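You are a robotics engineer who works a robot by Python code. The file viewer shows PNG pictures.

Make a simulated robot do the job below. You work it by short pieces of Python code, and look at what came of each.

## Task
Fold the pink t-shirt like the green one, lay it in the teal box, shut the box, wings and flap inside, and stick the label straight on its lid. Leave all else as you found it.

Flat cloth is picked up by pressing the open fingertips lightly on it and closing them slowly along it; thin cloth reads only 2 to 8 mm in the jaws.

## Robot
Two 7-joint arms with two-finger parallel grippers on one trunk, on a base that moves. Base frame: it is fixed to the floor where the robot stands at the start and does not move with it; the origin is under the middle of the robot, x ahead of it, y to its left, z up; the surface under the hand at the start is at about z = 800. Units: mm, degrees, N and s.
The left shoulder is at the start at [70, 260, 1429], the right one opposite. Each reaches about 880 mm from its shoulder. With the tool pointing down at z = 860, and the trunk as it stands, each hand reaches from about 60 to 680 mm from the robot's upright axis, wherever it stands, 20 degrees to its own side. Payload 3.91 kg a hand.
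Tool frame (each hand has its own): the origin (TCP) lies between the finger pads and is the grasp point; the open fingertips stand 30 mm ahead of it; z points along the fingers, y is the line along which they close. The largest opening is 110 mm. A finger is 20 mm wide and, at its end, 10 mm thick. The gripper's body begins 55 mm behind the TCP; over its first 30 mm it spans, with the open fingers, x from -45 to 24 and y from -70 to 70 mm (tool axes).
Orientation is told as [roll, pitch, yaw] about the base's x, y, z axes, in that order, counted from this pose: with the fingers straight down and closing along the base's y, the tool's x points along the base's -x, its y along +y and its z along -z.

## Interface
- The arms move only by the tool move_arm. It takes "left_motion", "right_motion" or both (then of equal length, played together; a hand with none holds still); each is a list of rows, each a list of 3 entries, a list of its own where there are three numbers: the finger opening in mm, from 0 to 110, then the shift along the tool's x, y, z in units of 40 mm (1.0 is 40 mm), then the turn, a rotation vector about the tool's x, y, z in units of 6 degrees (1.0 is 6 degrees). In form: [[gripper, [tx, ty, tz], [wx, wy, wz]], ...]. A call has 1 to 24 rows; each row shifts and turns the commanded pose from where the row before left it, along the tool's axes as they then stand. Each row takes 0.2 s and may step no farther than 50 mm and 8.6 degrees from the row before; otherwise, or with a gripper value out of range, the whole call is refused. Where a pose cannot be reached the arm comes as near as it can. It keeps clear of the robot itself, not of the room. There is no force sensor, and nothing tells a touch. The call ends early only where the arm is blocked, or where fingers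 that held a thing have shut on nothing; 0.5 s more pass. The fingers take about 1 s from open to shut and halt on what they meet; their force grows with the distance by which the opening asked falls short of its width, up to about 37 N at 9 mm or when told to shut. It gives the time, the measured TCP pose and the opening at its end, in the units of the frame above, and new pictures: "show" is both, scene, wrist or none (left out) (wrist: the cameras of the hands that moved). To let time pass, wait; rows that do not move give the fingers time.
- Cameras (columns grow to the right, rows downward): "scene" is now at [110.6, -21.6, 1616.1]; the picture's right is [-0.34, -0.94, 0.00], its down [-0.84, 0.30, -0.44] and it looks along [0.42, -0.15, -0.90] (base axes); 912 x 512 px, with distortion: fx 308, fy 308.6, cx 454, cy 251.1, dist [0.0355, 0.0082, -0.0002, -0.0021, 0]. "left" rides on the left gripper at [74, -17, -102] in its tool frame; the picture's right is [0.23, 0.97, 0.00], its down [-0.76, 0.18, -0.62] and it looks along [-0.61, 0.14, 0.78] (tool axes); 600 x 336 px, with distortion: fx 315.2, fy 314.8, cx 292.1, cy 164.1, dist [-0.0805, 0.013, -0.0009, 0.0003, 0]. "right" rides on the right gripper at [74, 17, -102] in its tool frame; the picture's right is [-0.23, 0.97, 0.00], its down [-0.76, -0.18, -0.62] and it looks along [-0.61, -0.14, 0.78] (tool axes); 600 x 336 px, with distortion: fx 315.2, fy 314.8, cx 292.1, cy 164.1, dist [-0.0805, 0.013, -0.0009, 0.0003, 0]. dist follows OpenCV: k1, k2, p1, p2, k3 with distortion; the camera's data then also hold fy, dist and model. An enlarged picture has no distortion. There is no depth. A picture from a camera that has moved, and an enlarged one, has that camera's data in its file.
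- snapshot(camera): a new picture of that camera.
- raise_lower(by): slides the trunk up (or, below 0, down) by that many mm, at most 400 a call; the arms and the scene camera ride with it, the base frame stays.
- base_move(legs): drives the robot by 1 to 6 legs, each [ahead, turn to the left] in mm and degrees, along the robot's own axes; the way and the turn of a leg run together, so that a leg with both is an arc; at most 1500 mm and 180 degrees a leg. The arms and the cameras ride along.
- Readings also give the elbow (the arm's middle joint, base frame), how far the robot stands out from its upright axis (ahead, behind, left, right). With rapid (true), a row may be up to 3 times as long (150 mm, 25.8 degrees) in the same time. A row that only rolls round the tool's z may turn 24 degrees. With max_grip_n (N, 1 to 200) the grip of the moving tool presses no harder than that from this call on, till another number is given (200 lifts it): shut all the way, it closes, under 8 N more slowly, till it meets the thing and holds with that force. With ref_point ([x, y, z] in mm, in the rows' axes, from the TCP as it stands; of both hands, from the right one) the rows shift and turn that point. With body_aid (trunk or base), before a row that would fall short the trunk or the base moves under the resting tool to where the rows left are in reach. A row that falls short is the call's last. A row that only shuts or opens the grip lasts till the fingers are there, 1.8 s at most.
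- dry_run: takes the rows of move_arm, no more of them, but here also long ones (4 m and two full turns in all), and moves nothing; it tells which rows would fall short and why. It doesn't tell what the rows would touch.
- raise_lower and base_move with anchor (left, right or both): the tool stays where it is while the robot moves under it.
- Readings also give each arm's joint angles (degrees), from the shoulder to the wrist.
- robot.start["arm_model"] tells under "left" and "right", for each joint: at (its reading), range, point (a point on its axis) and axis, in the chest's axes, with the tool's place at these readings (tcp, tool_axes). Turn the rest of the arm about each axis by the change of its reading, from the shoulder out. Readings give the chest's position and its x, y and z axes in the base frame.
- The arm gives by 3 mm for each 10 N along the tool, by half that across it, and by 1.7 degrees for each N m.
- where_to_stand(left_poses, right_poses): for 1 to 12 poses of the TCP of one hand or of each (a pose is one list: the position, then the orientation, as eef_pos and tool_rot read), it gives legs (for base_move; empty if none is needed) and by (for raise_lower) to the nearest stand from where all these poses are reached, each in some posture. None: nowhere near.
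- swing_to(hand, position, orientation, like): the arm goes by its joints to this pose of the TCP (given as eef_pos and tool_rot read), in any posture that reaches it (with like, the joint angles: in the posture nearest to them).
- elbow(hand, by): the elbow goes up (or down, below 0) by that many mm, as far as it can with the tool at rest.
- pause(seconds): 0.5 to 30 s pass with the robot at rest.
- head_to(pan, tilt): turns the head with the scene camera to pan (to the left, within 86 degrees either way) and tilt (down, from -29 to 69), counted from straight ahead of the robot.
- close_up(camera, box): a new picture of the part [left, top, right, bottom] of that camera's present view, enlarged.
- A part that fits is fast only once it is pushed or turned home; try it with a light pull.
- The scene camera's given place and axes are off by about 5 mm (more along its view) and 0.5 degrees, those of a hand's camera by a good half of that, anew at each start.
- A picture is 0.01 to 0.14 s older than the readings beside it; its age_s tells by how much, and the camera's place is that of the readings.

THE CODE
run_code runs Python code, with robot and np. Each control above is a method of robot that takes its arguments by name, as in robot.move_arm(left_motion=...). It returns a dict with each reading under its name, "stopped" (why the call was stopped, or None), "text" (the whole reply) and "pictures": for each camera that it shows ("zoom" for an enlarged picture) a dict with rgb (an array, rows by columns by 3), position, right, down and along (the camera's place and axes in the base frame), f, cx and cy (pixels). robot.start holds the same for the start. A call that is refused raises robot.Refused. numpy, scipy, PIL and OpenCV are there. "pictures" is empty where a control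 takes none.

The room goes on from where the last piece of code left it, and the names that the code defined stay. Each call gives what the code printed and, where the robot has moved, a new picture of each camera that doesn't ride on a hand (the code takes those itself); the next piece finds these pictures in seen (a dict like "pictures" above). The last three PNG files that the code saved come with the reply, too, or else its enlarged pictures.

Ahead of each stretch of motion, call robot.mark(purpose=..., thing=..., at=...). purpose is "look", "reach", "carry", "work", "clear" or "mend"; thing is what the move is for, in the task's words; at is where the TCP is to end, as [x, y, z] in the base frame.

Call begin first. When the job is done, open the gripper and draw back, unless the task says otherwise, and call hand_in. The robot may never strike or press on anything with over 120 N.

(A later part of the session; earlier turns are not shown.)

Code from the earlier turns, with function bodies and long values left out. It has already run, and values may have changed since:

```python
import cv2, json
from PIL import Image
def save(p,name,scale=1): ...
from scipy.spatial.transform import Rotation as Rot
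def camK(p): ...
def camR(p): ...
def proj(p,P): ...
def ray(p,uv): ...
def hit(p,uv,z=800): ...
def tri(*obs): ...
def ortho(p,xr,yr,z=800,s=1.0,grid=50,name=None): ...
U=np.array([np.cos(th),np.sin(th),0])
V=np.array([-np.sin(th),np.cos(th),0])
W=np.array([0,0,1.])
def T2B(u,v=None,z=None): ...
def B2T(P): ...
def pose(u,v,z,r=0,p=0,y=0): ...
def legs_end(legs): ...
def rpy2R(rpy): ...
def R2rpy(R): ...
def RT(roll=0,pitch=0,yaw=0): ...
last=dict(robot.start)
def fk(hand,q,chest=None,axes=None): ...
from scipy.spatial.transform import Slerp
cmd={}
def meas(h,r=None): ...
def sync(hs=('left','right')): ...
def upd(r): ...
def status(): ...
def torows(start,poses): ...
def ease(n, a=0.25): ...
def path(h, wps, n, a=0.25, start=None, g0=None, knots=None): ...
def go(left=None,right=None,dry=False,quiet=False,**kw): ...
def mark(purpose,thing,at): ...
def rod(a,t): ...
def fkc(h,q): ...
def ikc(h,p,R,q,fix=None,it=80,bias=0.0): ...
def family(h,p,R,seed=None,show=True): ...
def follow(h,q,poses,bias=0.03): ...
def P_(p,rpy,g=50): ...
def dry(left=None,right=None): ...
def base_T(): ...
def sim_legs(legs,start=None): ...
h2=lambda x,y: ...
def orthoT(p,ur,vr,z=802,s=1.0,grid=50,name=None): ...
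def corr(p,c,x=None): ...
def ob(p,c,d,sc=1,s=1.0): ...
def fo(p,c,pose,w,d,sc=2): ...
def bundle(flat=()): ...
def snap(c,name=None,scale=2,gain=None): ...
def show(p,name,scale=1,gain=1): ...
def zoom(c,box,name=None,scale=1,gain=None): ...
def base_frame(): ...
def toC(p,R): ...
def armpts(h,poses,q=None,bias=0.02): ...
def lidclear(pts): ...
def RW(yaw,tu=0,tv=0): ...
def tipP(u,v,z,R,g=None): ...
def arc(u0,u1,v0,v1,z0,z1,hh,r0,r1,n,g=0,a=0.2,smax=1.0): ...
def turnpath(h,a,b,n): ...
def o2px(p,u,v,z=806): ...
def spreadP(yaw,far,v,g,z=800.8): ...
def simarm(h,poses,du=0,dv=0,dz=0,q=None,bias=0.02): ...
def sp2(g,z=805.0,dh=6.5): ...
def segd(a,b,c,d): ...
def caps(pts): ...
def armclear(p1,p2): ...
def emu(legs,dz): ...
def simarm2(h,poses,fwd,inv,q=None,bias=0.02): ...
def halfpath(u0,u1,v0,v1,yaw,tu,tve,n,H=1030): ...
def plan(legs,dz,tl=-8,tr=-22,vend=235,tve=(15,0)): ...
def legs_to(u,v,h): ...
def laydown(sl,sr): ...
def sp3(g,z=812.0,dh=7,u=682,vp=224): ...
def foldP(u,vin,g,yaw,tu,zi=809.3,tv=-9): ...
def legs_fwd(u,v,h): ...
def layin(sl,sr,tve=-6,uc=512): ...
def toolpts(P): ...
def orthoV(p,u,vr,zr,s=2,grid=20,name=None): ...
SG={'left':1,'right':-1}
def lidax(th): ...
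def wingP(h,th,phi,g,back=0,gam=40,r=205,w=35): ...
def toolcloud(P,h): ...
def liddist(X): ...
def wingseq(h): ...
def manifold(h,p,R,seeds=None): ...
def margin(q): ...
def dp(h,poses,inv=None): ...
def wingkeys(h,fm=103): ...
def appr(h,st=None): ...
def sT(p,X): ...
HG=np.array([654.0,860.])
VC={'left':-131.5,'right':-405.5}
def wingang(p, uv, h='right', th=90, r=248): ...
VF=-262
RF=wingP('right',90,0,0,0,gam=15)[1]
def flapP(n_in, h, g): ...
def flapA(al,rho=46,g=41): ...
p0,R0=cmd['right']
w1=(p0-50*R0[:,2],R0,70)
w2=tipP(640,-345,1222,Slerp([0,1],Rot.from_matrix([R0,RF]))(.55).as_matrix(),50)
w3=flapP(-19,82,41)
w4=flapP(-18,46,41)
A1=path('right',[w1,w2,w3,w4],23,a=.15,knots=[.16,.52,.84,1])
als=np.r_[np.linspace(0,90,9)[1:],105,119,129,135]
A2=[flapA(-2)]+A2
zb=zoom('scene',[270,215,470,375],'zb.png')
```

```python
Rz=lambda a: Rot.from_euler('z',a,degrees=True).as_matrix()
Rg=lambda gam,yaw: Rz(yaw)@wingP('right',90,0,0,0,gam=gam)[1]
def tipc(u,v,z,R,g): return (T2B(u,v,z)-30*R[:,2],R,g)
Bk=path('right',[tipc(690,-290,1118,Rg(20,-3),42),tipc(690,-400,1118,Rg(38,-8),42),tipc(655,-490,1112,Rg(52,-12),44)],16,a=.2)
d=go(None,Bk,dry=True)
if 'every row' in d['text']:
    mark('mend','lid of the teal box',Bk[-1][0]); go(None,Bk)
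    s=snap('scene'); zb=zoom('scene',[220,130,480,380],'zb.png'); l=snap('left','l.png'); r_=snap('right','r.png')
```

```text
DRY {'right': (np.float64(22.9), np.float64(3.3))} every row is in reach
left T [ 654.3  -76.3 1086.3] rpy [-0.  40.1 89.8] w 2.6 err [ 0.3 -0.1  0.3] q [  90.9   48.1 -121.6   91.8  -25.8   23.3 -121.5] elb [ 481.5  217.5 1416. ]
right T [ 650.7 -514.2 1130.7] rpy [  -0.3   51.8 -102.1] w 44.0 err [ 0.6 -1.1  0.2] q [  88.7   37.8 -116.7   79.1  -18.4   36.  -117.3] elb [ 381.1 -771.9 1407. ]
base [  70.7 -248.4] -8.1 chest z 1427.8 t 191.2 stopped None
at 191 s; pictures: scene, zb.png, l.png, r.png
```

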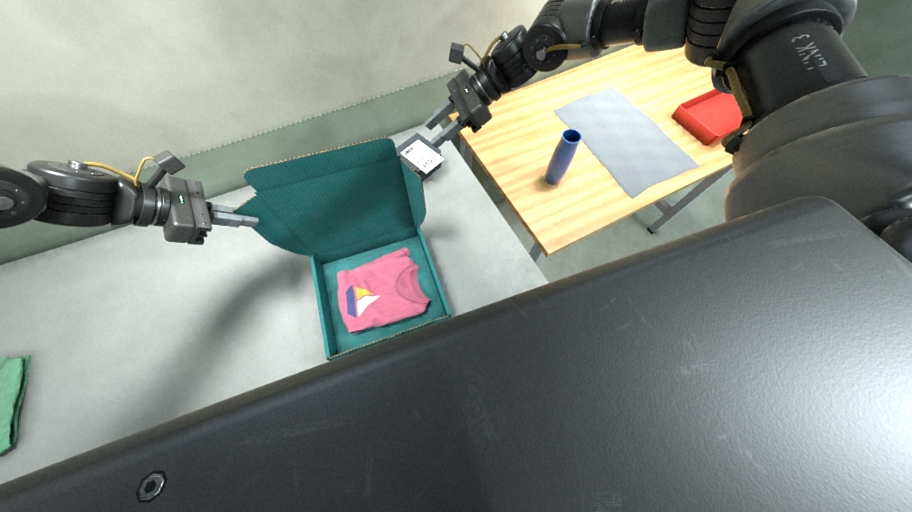

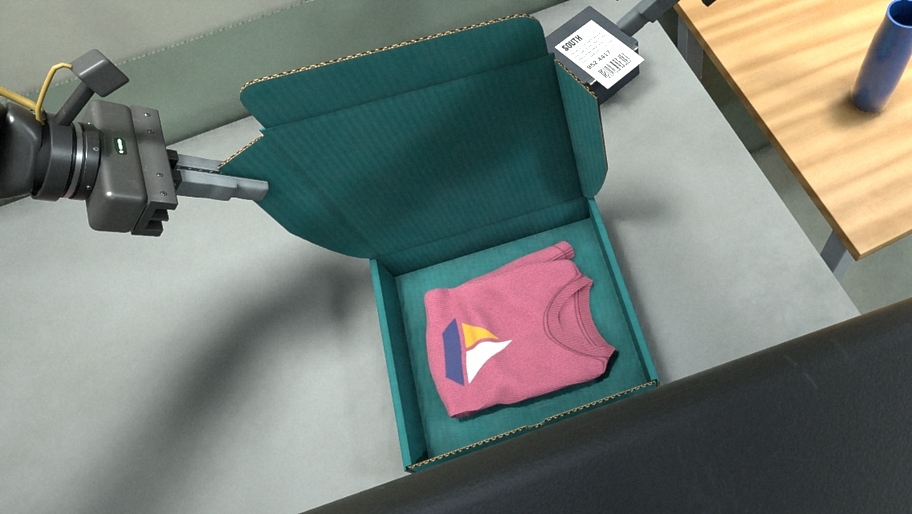

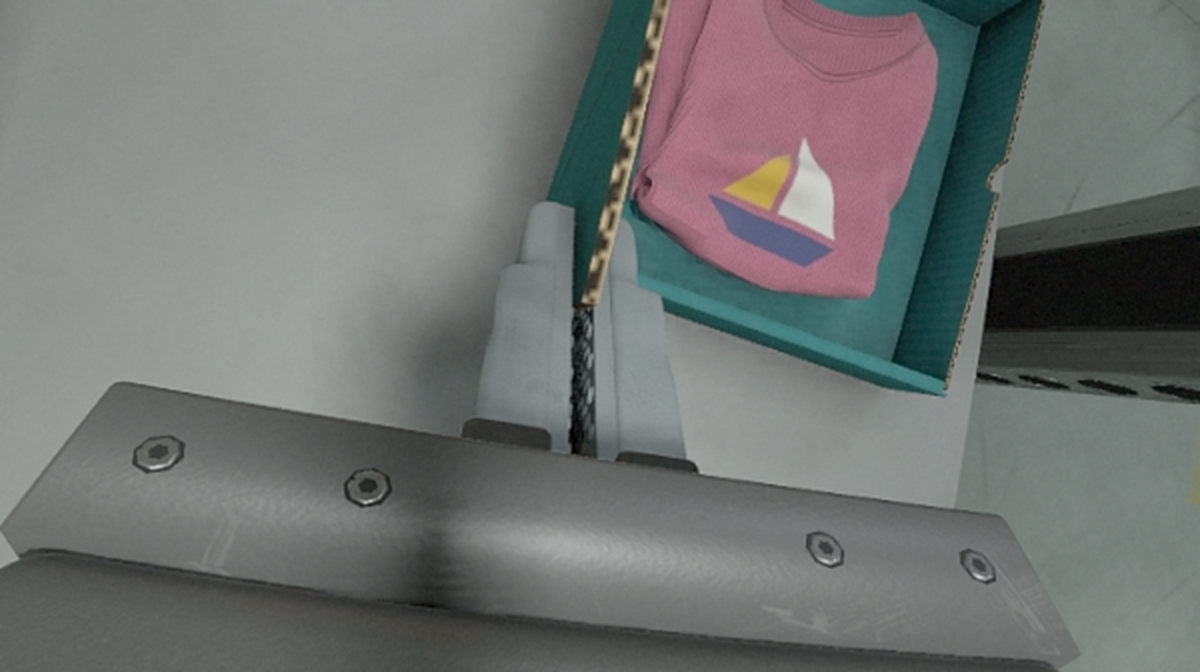

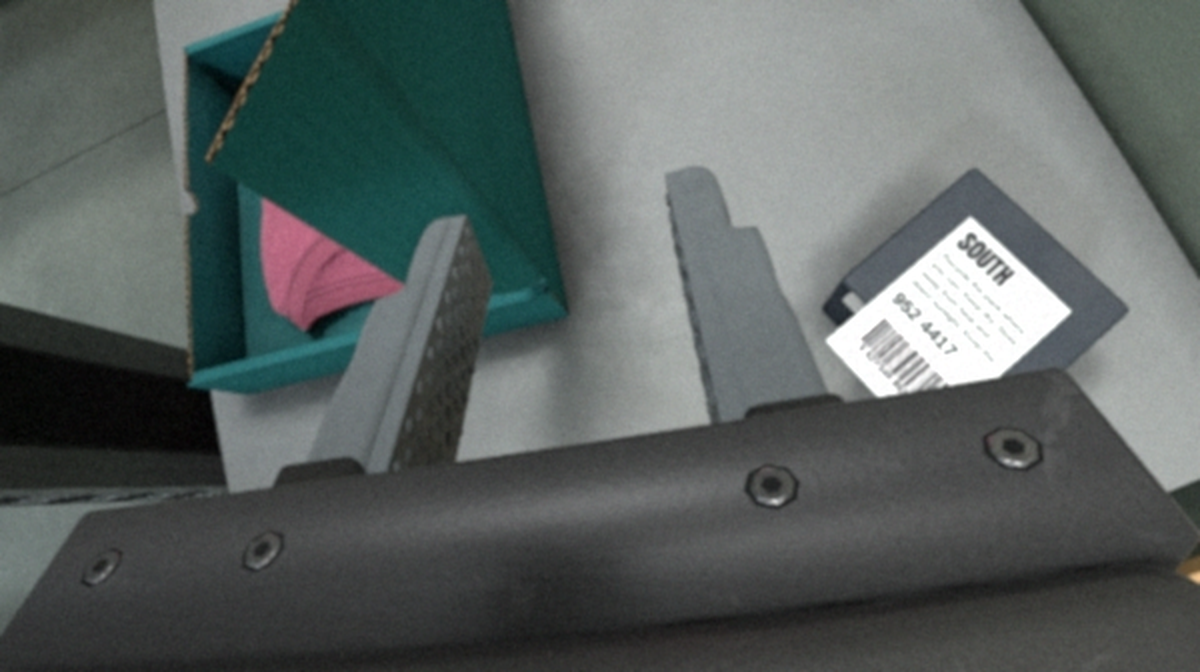

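```python
from scipy.optimize import least_squares
BX=dict(u=634.,v=-267.,psi=-8.,th=90.,pl=8.,pr=56.,al=0.)
def bax(B=None):
    B=B or BX; R=Rz(B['psi']); return T2B(B['u'],B['v'],860.),R@U,R@V
def BP(a,b,z,B=None):
    o,bu,bv=bax(B); return o+a*bu+b*bv+(z-860)*W
def lax(B=None,th=None):
    B=B or BX; o,bu,bv=bax(B); t=np.radians(B['th'] if th is None else th); return -np.cos(t)*bu+np.sin(t)*W, -np.sin(t)*bu-np.cos(t)*W
def LP(r,b,n=0,B=None,th=None):
    o,bu,bv=bax(B); er,en=lax(B,th); return o+r*er+b*bv+n*en
def WP(h,r,d,B=None):
    B=B or BX; f=np.radians(B['pl' if h=='left' else 'pr']); return LP(r,SG[h]*(137+d*np.cos(f)),d*np.sin(f),B)
def FP(d,b,B=None):
    B=B or BX; a=np.radians(B['al']); return LP(274+d*np.cos(a),b,d*np.sin(a),B)
def wire(B=None):
    L=[[BP(a,b,859,B) for a,b in[(3,151.5),(-276,151.5),(-276,-151.5),(3,-151.5)]],[BP(a,b,859,B) for a,b in[(0,142.5),(-273,142.5),(-273,-142.5),(0,-142.5)]],
       [LP(r,b,0,B) for r,b in[(0,137),(274,137),(274,-137),(0,-137),(0,137)]],
       [FP(d,b,B) for d,b in[(0,133),(40,133),(52,128),(57,116),(57,-116),(52,-128),(40,-133),(0,-133)]]]
    for h in VC: L.append([WP(h,r,d,B) for r,d in[(267,0),(249,55),(120,55),(75,43),(43,30),(18,17),(6,0)]])
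    return L
def over(p,name,scale=1,B=None,gain=1.3):
    im=np.clip(p['rgb'].astype(float)*gain,0,255).astype(np.uint8)
    if scale!=1: im=cv2.resize(im,None,fx=scale,fy=scale,interpolation=cv2.INTER_CUBIC)
    for l_ in wire(B):
        pts=np.concatenate([np.linspace(a,b,8) for a,b in zip(l_[:-1],l_[1:])])
        dd=pts-p['position']; ok=(dd@p['along'])>0.45*np.linalg.norm(dd,axis=1)
        uv=(proj(p,pts)+.5)*scale-.5
        for i in range(len(uv)-1):
            if ok[i] and ok[i+1]: cv2.line(im,tuple(int(x) for x in np.round(uv[i]*8)),tuple(int(x) for x in np.round(uv[i+1]*8)),(255,60,60),1,cv2.LINE_AA,3)
    Image.fromarray(im).save(name)
def fitbox(obs,keys):
    def res(x):
        B=dict(BX,**dict(zip(keys,x))); o=[]
        for p,uv,f in obs:
            X=f(B); o+=list(np.cross(X-p['position'],ray(p,uv)))
        return o
    r=least_squares(res,[BX[k] for k in keys]); BX.update(zip(keys,map(float,r.x)))
    print({k:round(v,1) for k,v in BX.items()},np.linalg.norm(r.fun.reshape(-1,3),axis=1).round(1))
obs=[(zb,(405,468),lambda B:BP(-276,151.5,859,B)),(zb,(659,383),lambda B:BP(-276,-151.5,859,B)),(zb,(369,260),lambda B:BP(1,151.5,859,B)),(zb,(594,197),lambda B:BP(1,-151.5,859,B)),
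 (zb,(218,171),lambda B:WP('left',249,55,B)),(zb,(556,57),lambda B:WP('right',267,2,B)),(zb,(599,100),lambda B:WP('right',249,55,B)),(zb,(261,129),lambda B:LP(274,138,0,B)),
 (r_,h2(209,159),lambda B:WP('right',249,55,B)),(r_,h2(189,387),lambda B:BP(-276,-151.5,859,B)),(r_,h2(186,49),lambda B:BP(-276,151.5,859,B)),(l,h2(590,303),lambda B:WP('left',249,55,B)),(l,h2(946,394),lambda B:BP(-276,151.5,859,B))]
fitbox(obs,['u','v','psi','th','pl','pr'])
over(zb,'o1.png',1.5); over(r_,'o2.png',2)
```

```text
{'u': 634.0, 'v': -267.8, 'psi': -8.6, 'th': 90.2, 'pl': 10.6, 'pr': 58.3, 'al': 0.0} [4.1 2.2 1.6 4.1 2.4 2.1 2.5 0.8 1.7 2.  1.7 1.9 7.7]
at 191 s; pictures: o1.png, o2.png
```

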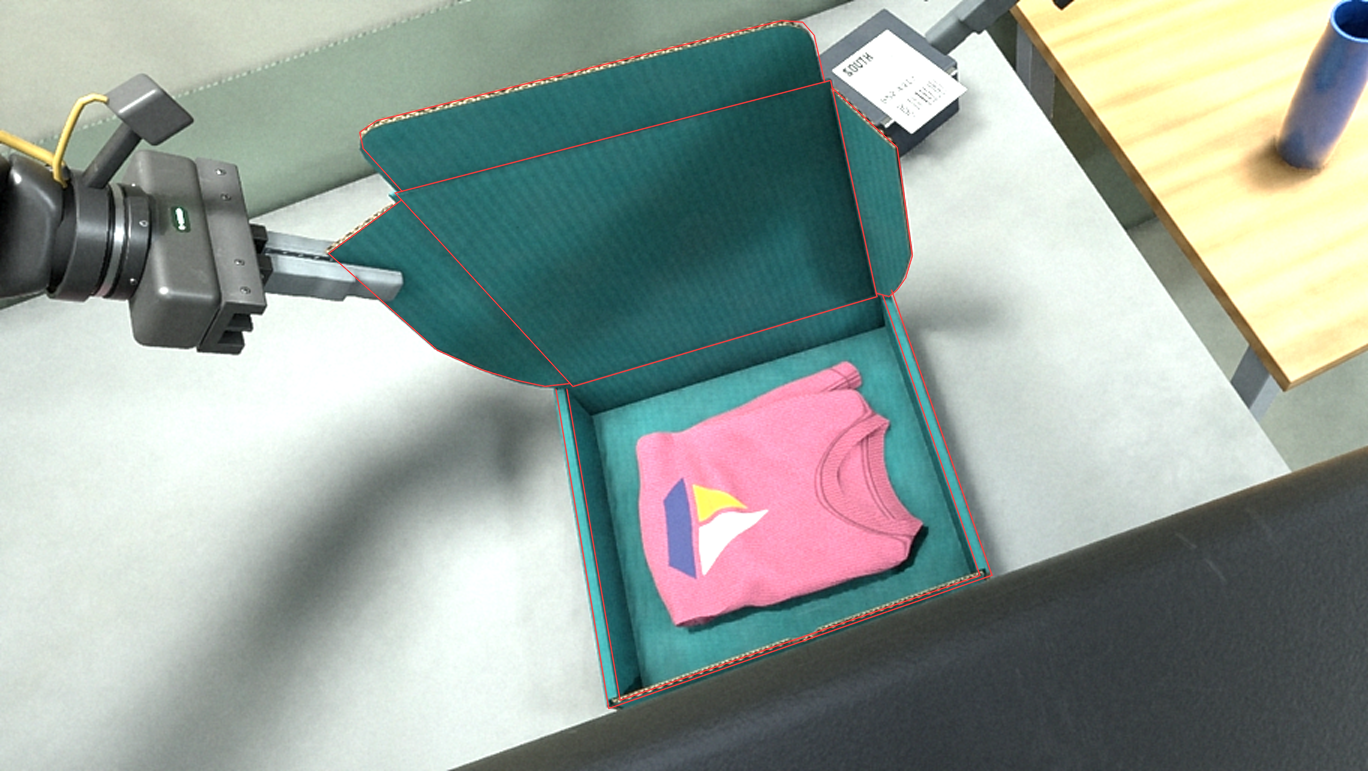

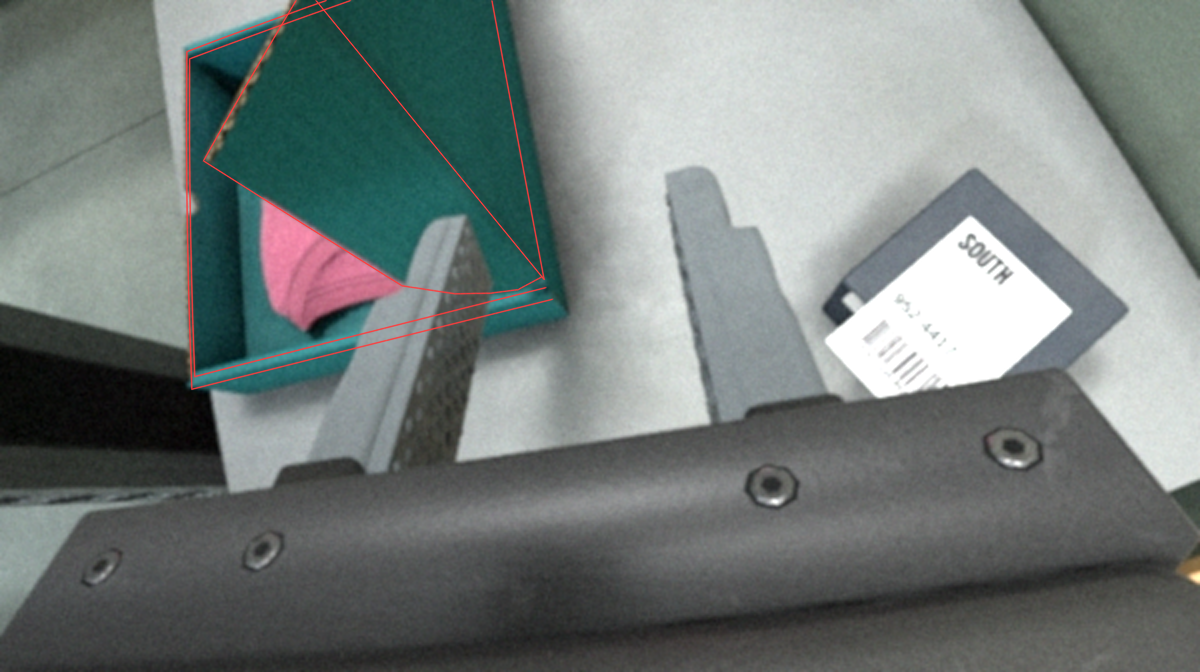

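```python
def sideP(h,w,n_in,g,r=215,gam=60,B=None):
    # w: leading tip corner outside the wing crease; n_in: inner face of the near finger ahead of the lid plane
    o,bu,bv=bax(B); er,en=lax(B); ew=SG[h]*bv; c=np.radians(gam)
    z=-np.cos(c)*er-np.sin(c)*ew; x=np.sin(c)*er-np.cos(c)*ew; R=np.array([x,np.cross(z,x),z]).T
    tip=LP(r,SG[h]*(137+w+10*np.cos(c)),n_in-g/2,B)
    return (tip-30*z,R,g)
S1=path('right',[sideP('right',46,36,41)],8,a=.3)
S2=path('right',[sideP('right',0,36,41),sideP('right',-30,36,40),sideP('right',-40,27,29)],14,a=.2,start=S1[-1][:2],g0=41,knots=[.5,.8,1])
d=go(None,S1+S2,dry=True)
if 'every row' in d['text']:
    mark('reach','right wing of the teal box',S1[-1][0]); go(None,S1,quiet=True); r1=snap('right')
    mark('work','right wing of the teal box',S2[-1][0]); go(None,S2)
    zb=zoom('scene',[220,110,480,380],'zb.png'); r_=snap('right','r.png')
```

```text
DRY {'right': (np.float64(13.2), np.float64(1.4))} every row is in reach
left T [ 654.6  -67.3 1086.3] rpy [ 0.1 39.4 90.5] w 2.6 err [0.6 8.9 0.3] q [  91.4   48.9 -121.9   91.9  -26.4   23.3 -121.6] elb [ 478.6  222.  1417. ]
right T [ 604.9 -403.4 1089.1] rpy [  -0.7   59.2 -100.9] w 29.2 err [  1.5 -10.8  -0.9] q [  79.    33.7 -113.1   88.8   -9.5   23.  -115.9] elb [ 390.9 -749.5 1352. ]
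base [  70.7 -248.4] -8.1 chest z 1427.1 t 196.2 stopped None
at 196 s; pictures: scene, zb.png, r.png
```

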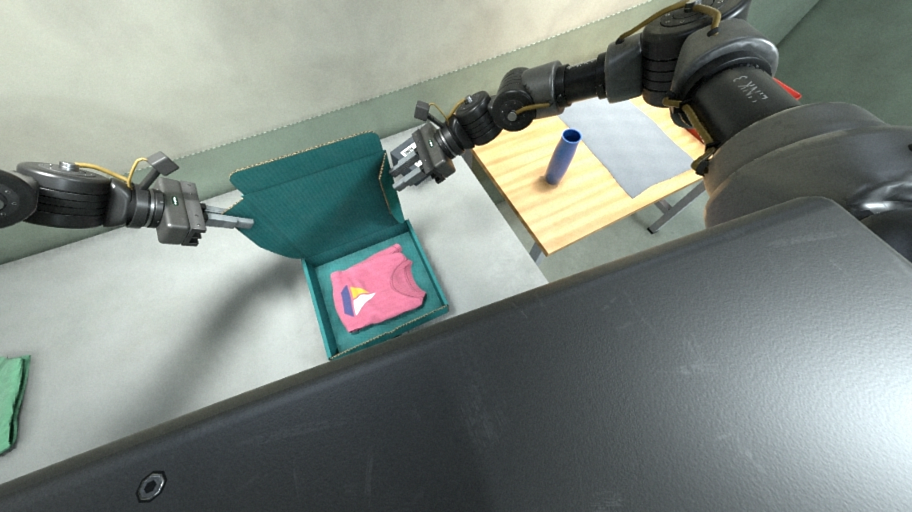

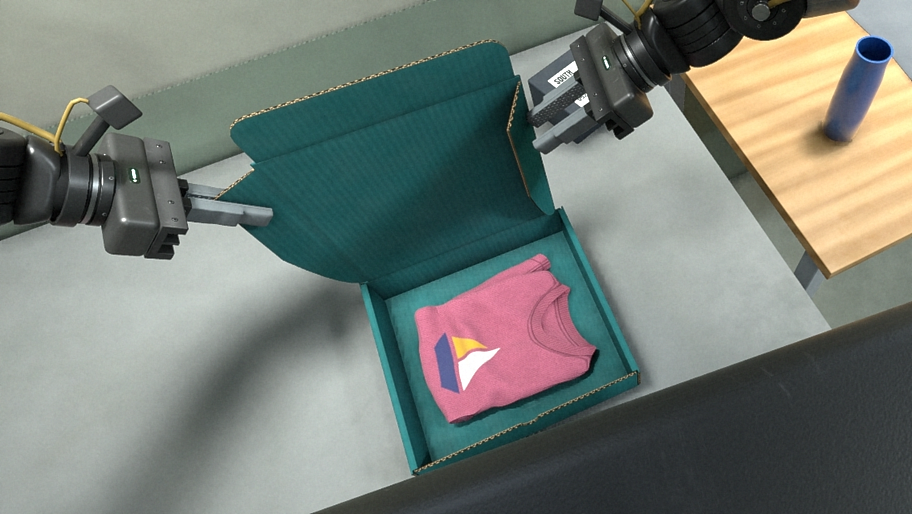

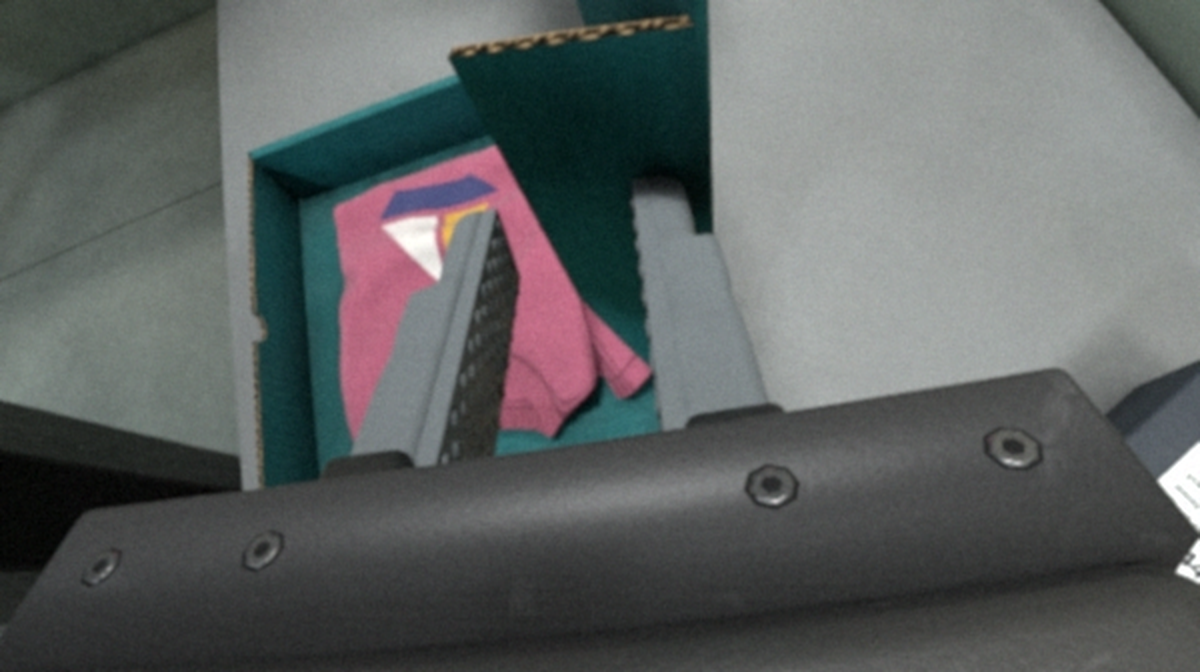

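```python
Bk=path('right',[sideP('right',-12,29,42)],5,a=.3)
mark('mend','right wing of the teal box',Bk[-1][0]); go(None,Bk)
zb=zoom('scene',[220,110,480,380],'zb.png',scale=1.5); r_=snap('right','r.png'); l=snap('left','l.png')
```

```text
left T [ 653.9  -74.4 1086.3] rpy [-0.1 39.6 89.9] w 2.6 err [-0.1  1.8  0.3] q [  91.2   48.2 -121.7   92.2  -26.2   22.9 -121.4] elb [ 480.3  218.2 1417. ]
right T [ 604.1 -421.3 1090.1] rpy [  0.1  59.9 -98.4] w 40.3 err [ 0.5 -0.4  0.1] q [  79.2   35.1 -113.5   87.3   -9.4   27.3 -118. ] elb [ 385.4 -757.8 1354. ]
base [  70.7 -248.4] -8.1 chest z 1427.1 t 197.7 stopped None
at 198 s; pictures: scene, zb.png, r.png, l.png
```

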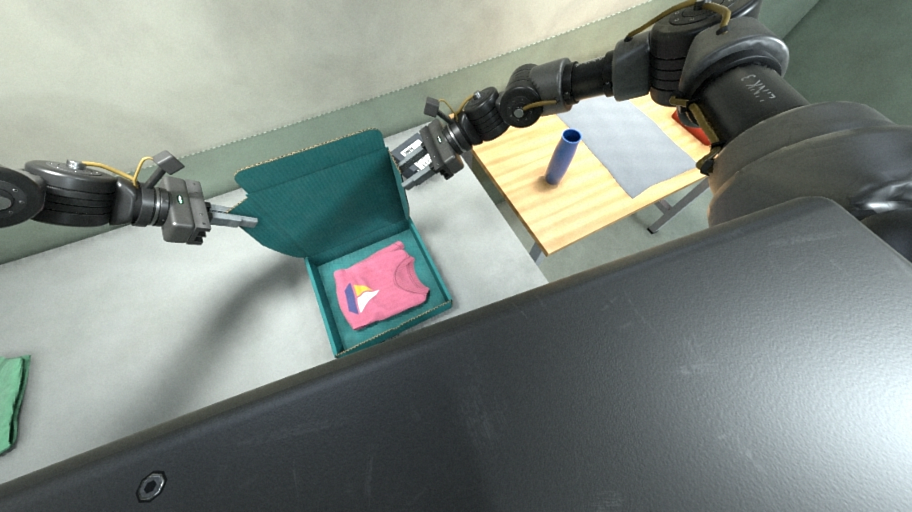

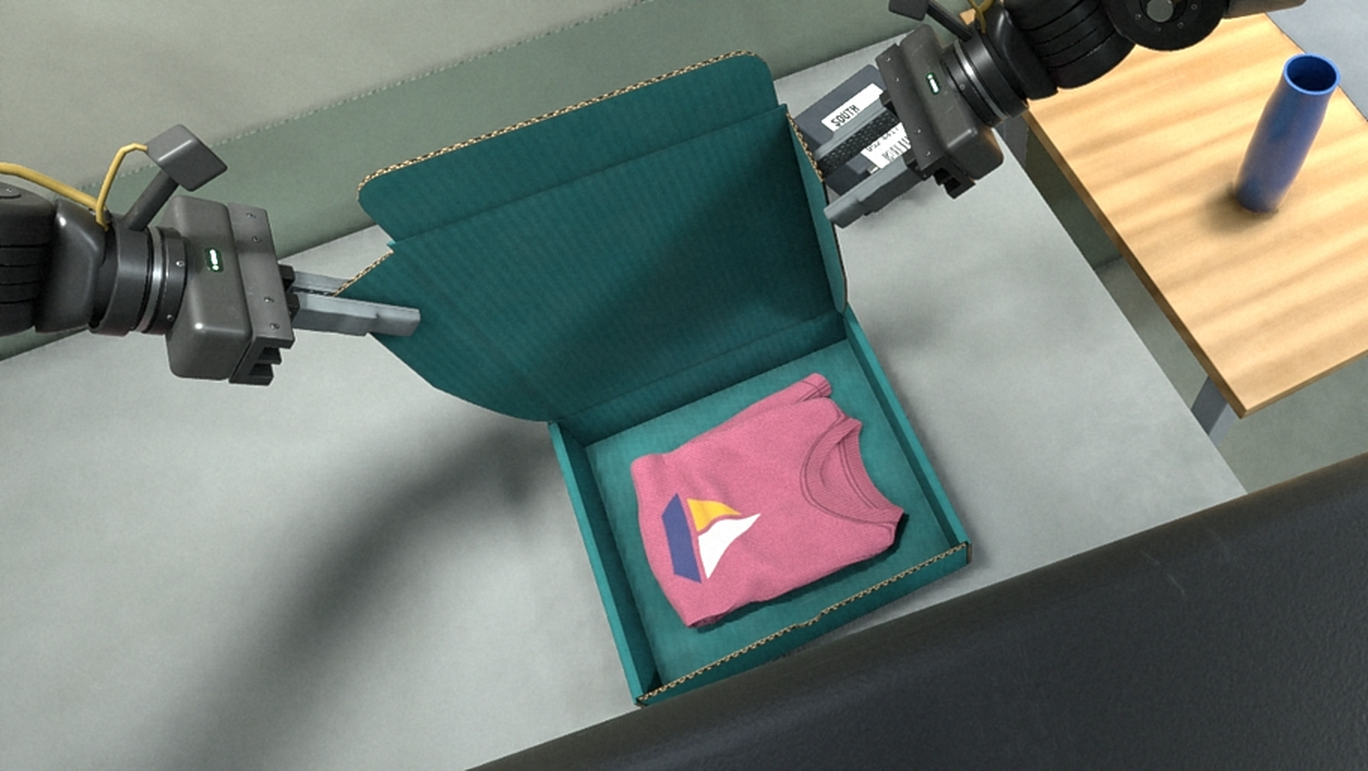

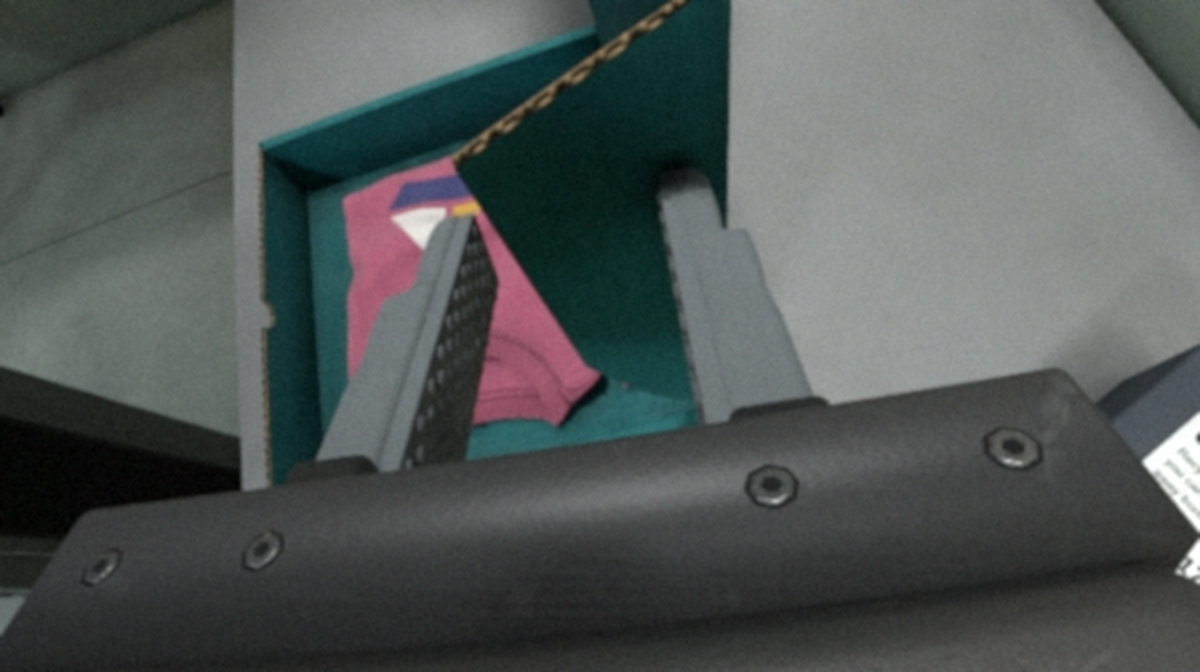

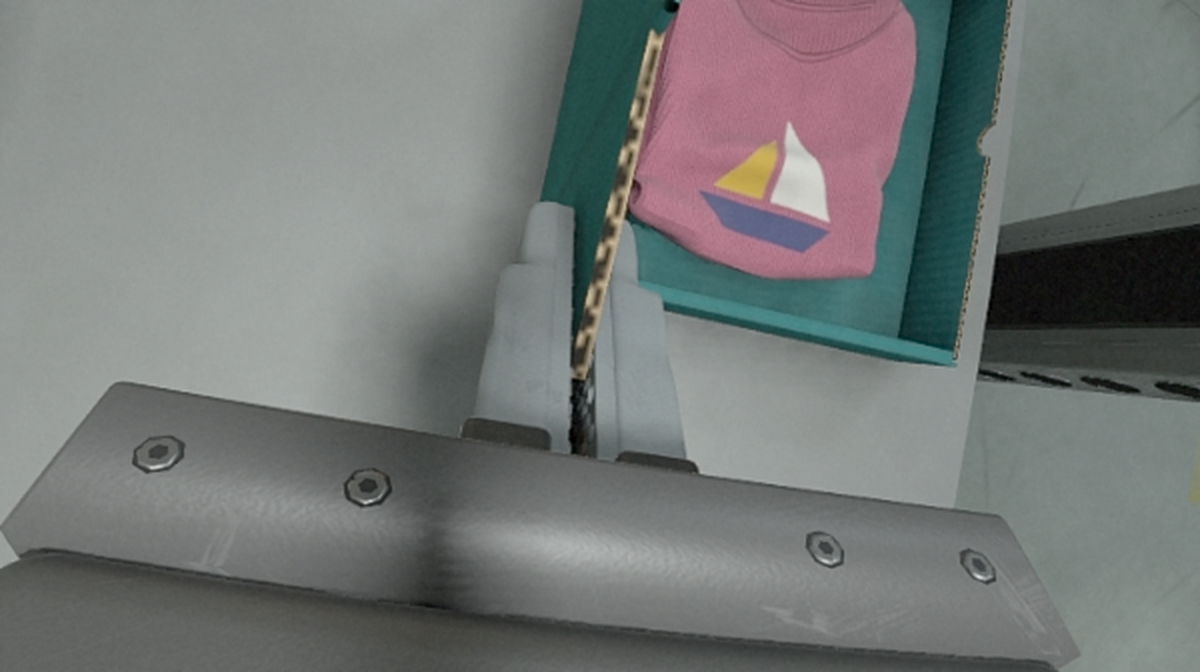

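```python
f15=lambda x,y:((x+.5)/1.5-.5,(y+.5)/1.5-.5)
obs=[(zb,f15(637,702),lambda B:BP(-276,151.5,859,B)),(zb,f15(971,543),lambda B:BP(-276,-151.5,859,B)),(zb,f15(547,424),lambda B:BP(1,151.5,859,B)),(zb,f15(849,306),lambda B:BP(1,-151.5,859,B)),
 (zb,f15(789,116),lambda B:WP('right',267,2,B)),(zb,f15(822,180),lambda B:WP('right',249,55,B)),(zb,f15(389,243),lambda B:LP(274,138,0,B)),(zb,f15(786,105),lambda B:LP(274,-138,0,B)),
 (r_,h2(453,159),lambda B:WP('right',249,55,B)),(r_,h2(260,146),lambda B:BP(-276,151.5,859,B)),(l,h2(581,377),lambda B:WP('left',249,55,B)),(l,h2(654,34),lambda B:WP('left',267,2,B))]
fitbox(obs,['u','v','psi','th','pl','pr'])
over(zb,'o1.png',1.5); over(r_,'o2.png',2)
def inlid(X,h='right',B=None):
    o,bu,bv=bax(B); er,en=lax(B); d=np.array(X)-o; return np.stack([d@er,SG[h]*(d@bv)-137,d@en],-1).round(1)
p,R=meas('right')
for y in(-20,-30,20,30): print(y,inlid(p+R@[10,y,30]))
```

```text
{'u': 652.3, 'v': -254.2, 'psi': -1.7, 'th': 89.8, 'pl': 3.4, 'pr': 86.7, 'al': 0.0} [2.  1.6 1.5 3.3 1.7 1.1 0.6 0.7 1.3 1.8 1.8 1.7]
-20 [223.9  -1.6  58.7]
-30 [223.9  -2.8  68.6]
20 [223.8   3.1  18.9]
30 [223.8   4.3   9. ]
at 198 s; pictures: o1.png, o2.png
```

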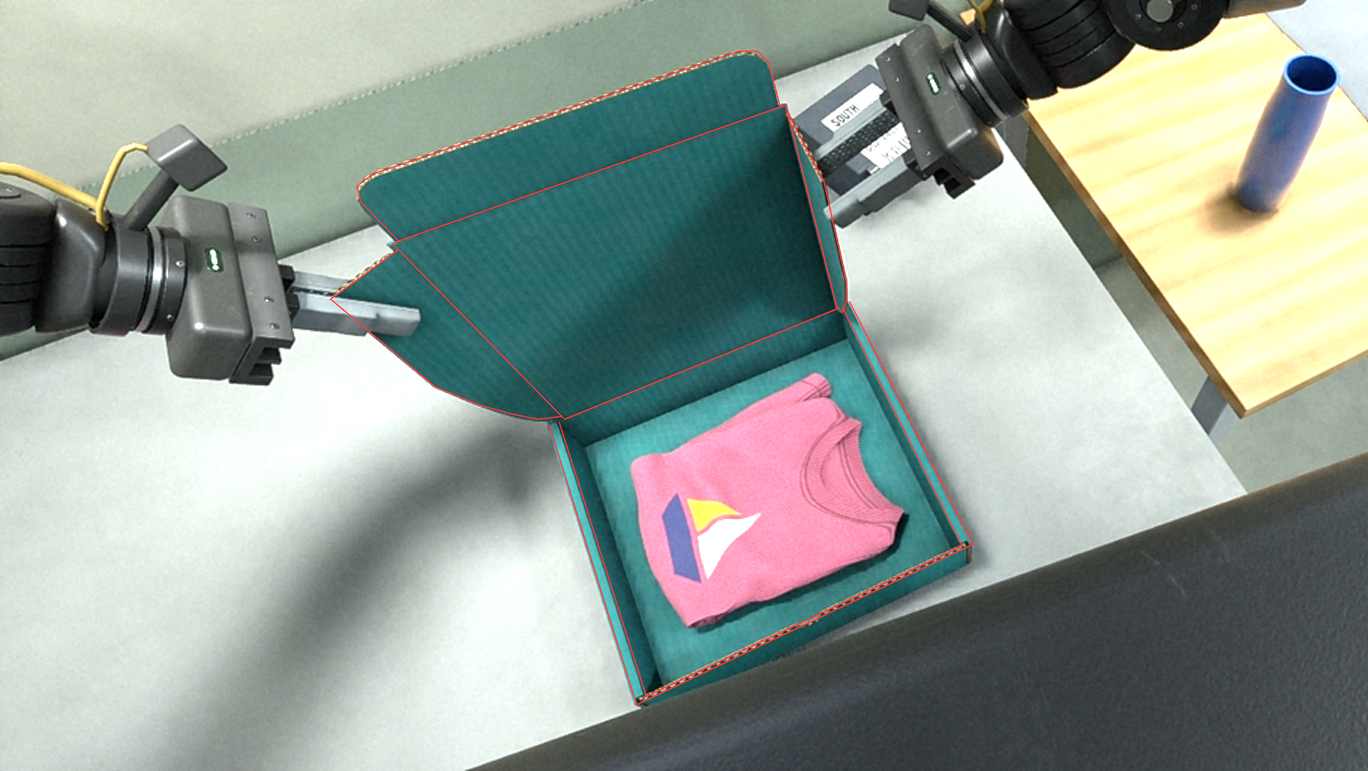

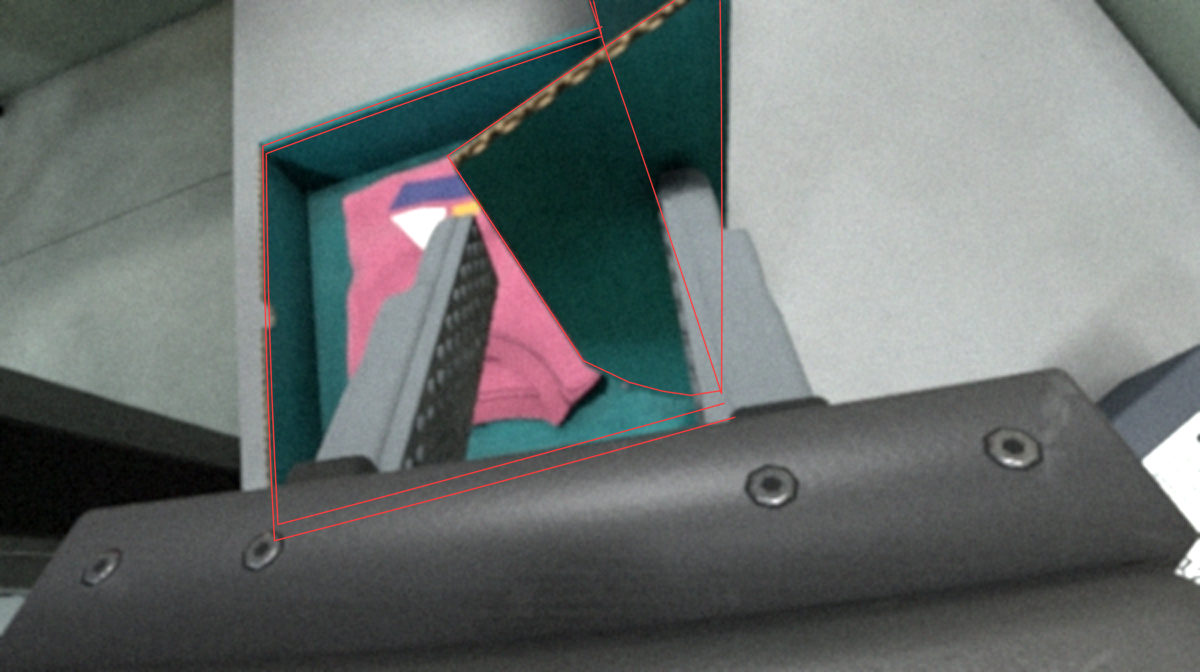

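```python
S1=path('right',[sideP('right',34,59,50),sideP('right',44,48,62),sideP('right',38,35.4,68)],10,a=.25,knots=[.5,.75,1])
d=go(None,S1,dry=True)
if 'every row' in d['text']:
    mark('mend','right wing of the teal box',S1[-1][0]); go(None,S1)
    zb=zoom('scene',[220,110,480,380]); r_=snap('right'); over(zb,'o1.png',1.5); over(r_,'o2.png',2)
```

```text
DRY {'right': (np.float64(10.1), np.float64(1.7))} every row is in reach
left T [ 653.9  -75.5 1086.3] rpy [-0.1 39.6 89.8] w 2.6 err [-0.1  0.7  0.3] q [  91.2   48.1 -121.7   92.1  -26.1   22.9 -121.3] elb [ 481.5  217.5 1417. ]
right T [ 644.2 -460.4 1090.2] rpy [  0.4  60.  -91.3] w 68.5 err [ 0.2 -0.3  0.2] q [  80.6   30.3 -115.9   69.3  -11.5   46.9 -122.8] elb [ 404.8 -732.4 1358. ]
base [  70.7 -248.4] -8.1 chest z 1427.1 t 200.1 stopped None
at 200 s; pictures: scene, o1.png, o2.png
```

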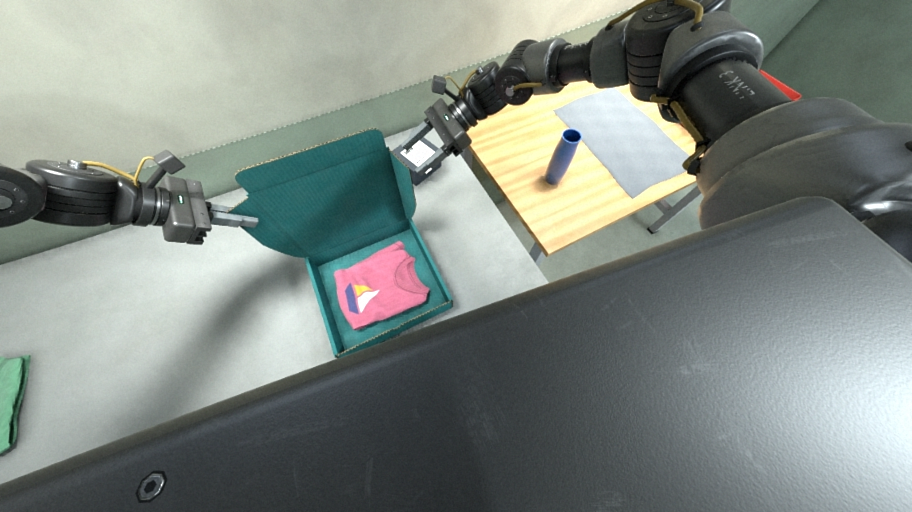

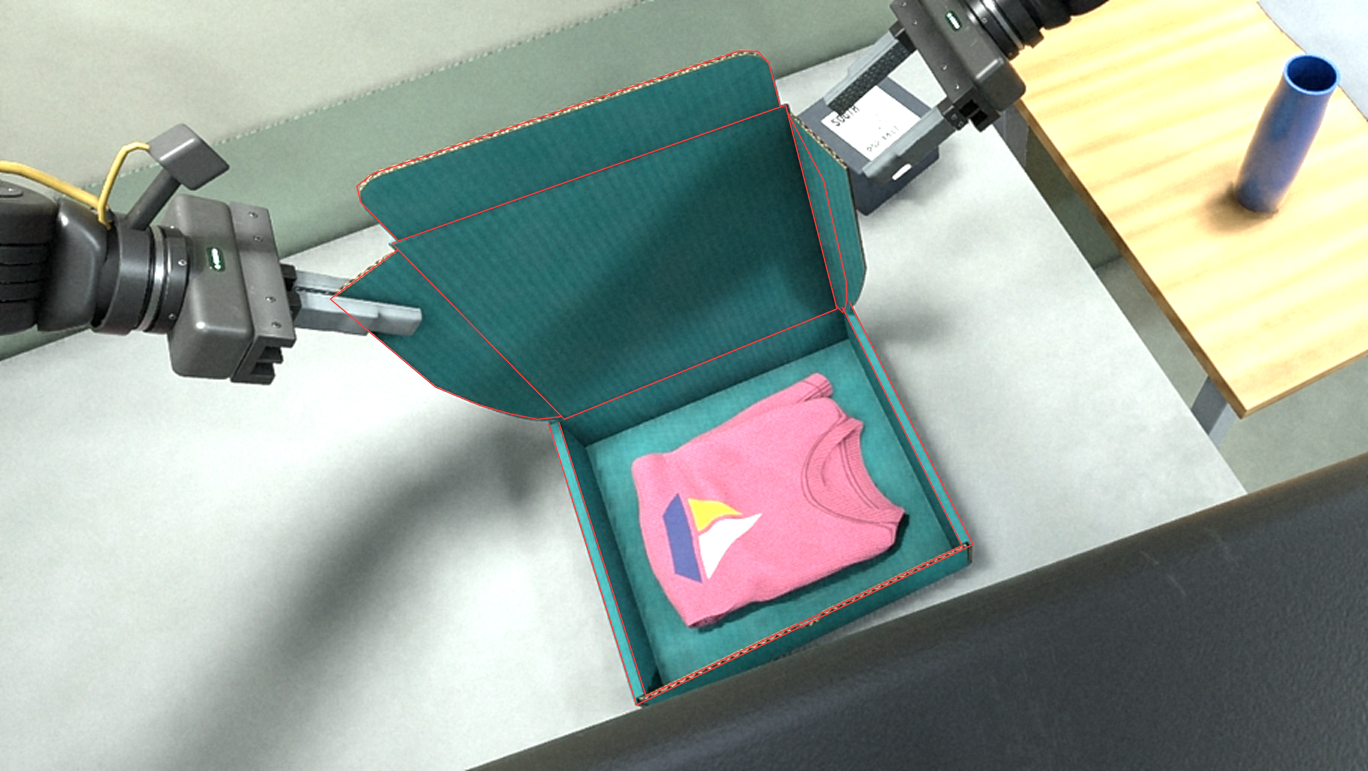

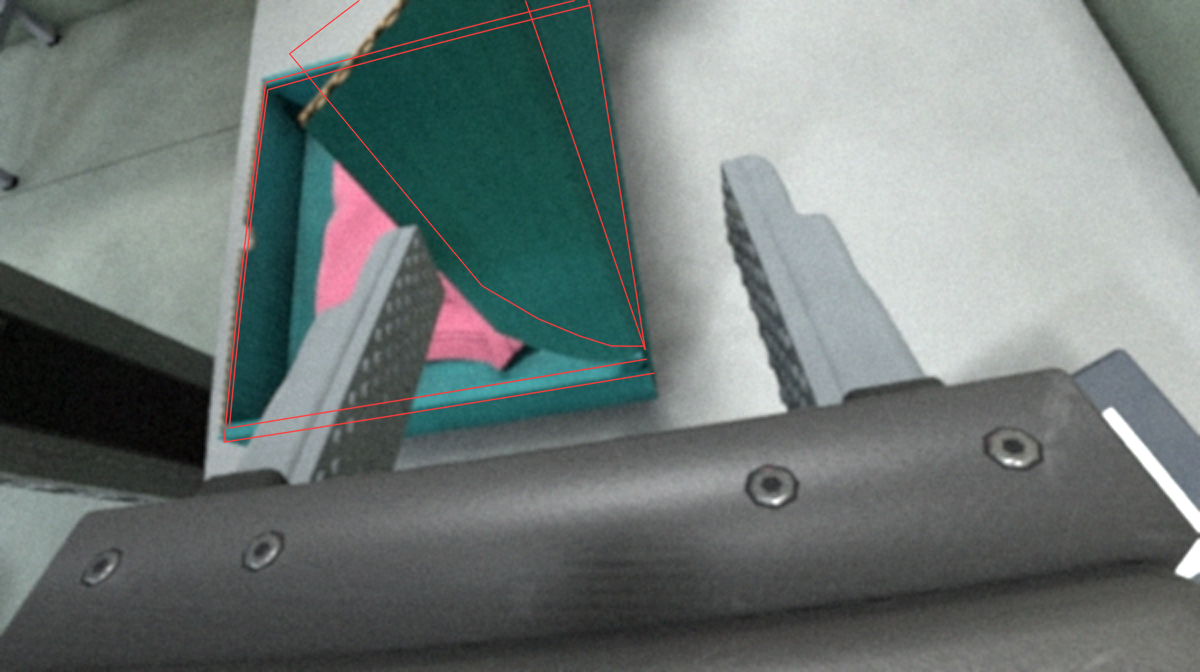

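```python
fitbox([(r_,h2(302,121),lambda B:WP('right',249,55,B)),(zb,f15(847,168),lambda B:WP('right',249,55,B))],['pr'])
def sweepP(h,f,g,rho=43,**k):
    a=np.radians(f)
    if f<=90: return sideP(h,(rho+7)*np.cos(a)+1.5,(rho+7)*np.sin(a)-7,g,**k)
    return sideP(h,rho*np.cos(a)+1.5*np.sin(a),rho*np.sin(a)-1.5*np.cos(a),g,**k)
S2=[sweepP('right',f,g) for f,g in[(56,68),(62,68),(70,68),(79,68),(88,68),(97,65),(104,60)]]
S3=[sweepP('right',f,g) for f,g in[(108,54),(114,47),(122,42),(131,37),(140,32),(146,28.5),(150,26)]]
mark('work','right wing of the teal box',S3[-1][0]); go(None,S2)
p,R=meas('right'); e=np.linalg.norm(p-cmd['right'][0])
r1=snap('right')
if e<4: go(None,S3)
zb=zoom('scene',[220,110,480,380]); r_=snap('right'); BX['pr']=150; over(zb,'o1.png',1.5); over(r_,'o2.png',2)
```

```text
{'u': 652.3, 'v': -254.2, 'psi': -1.7, 'th': 89.8, 'pl': 3.4, 'pr': 65.0, 'al': 0.0} [1.  1.4]
left T [ 654.   -75.  1086.3] rpy [-0.1 39.7 89.9] w 2.6 err [0.  1.2 0.3] q [  91.2   48.2 -121.6   92.1  -26.1   22.9 -121.3] elb [ 481.3  218.4 1416. ]
right T [ 635.  -414.2 1089.6] rpy [  0.3  59.9 -91.1] w 61.4 err [ 0.3 -1.4 -0.4] q [  80.1   28.  -114.5   73.9  -11.7   40.4 -121. ] elb [ 412.4 -719.7 1355. ]
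base [  70.7 -248.4] -8.1 chest z 1427.1 t 201.8 stopped None
left T [ 654.1  -74.7 1086.3] rpy [-0.1 39.8 89.9] w 2.6 err [0.1 1.5 0.3] q [  91.1   48.3 -121.6   92.1  -26.    23.  -121.4] elb [ 480.3  218.2 1416. ]
right T [ 638.6 -386.6 1090.4] rpy [  0.3  59.9 -91.3] w 26.3 err [ 0.8 -1.3  0.4] q [  79.6   25.4 -113.4   73.8  -11.8   38.  -119.7] elb [ 421.6 -704.6 1351. ]
base [  70.7 -248.4] -8.1 chest z 1427.1 t 203.8 stopped None
at 204 s; pictures: scene, o1.png, o2.png
```

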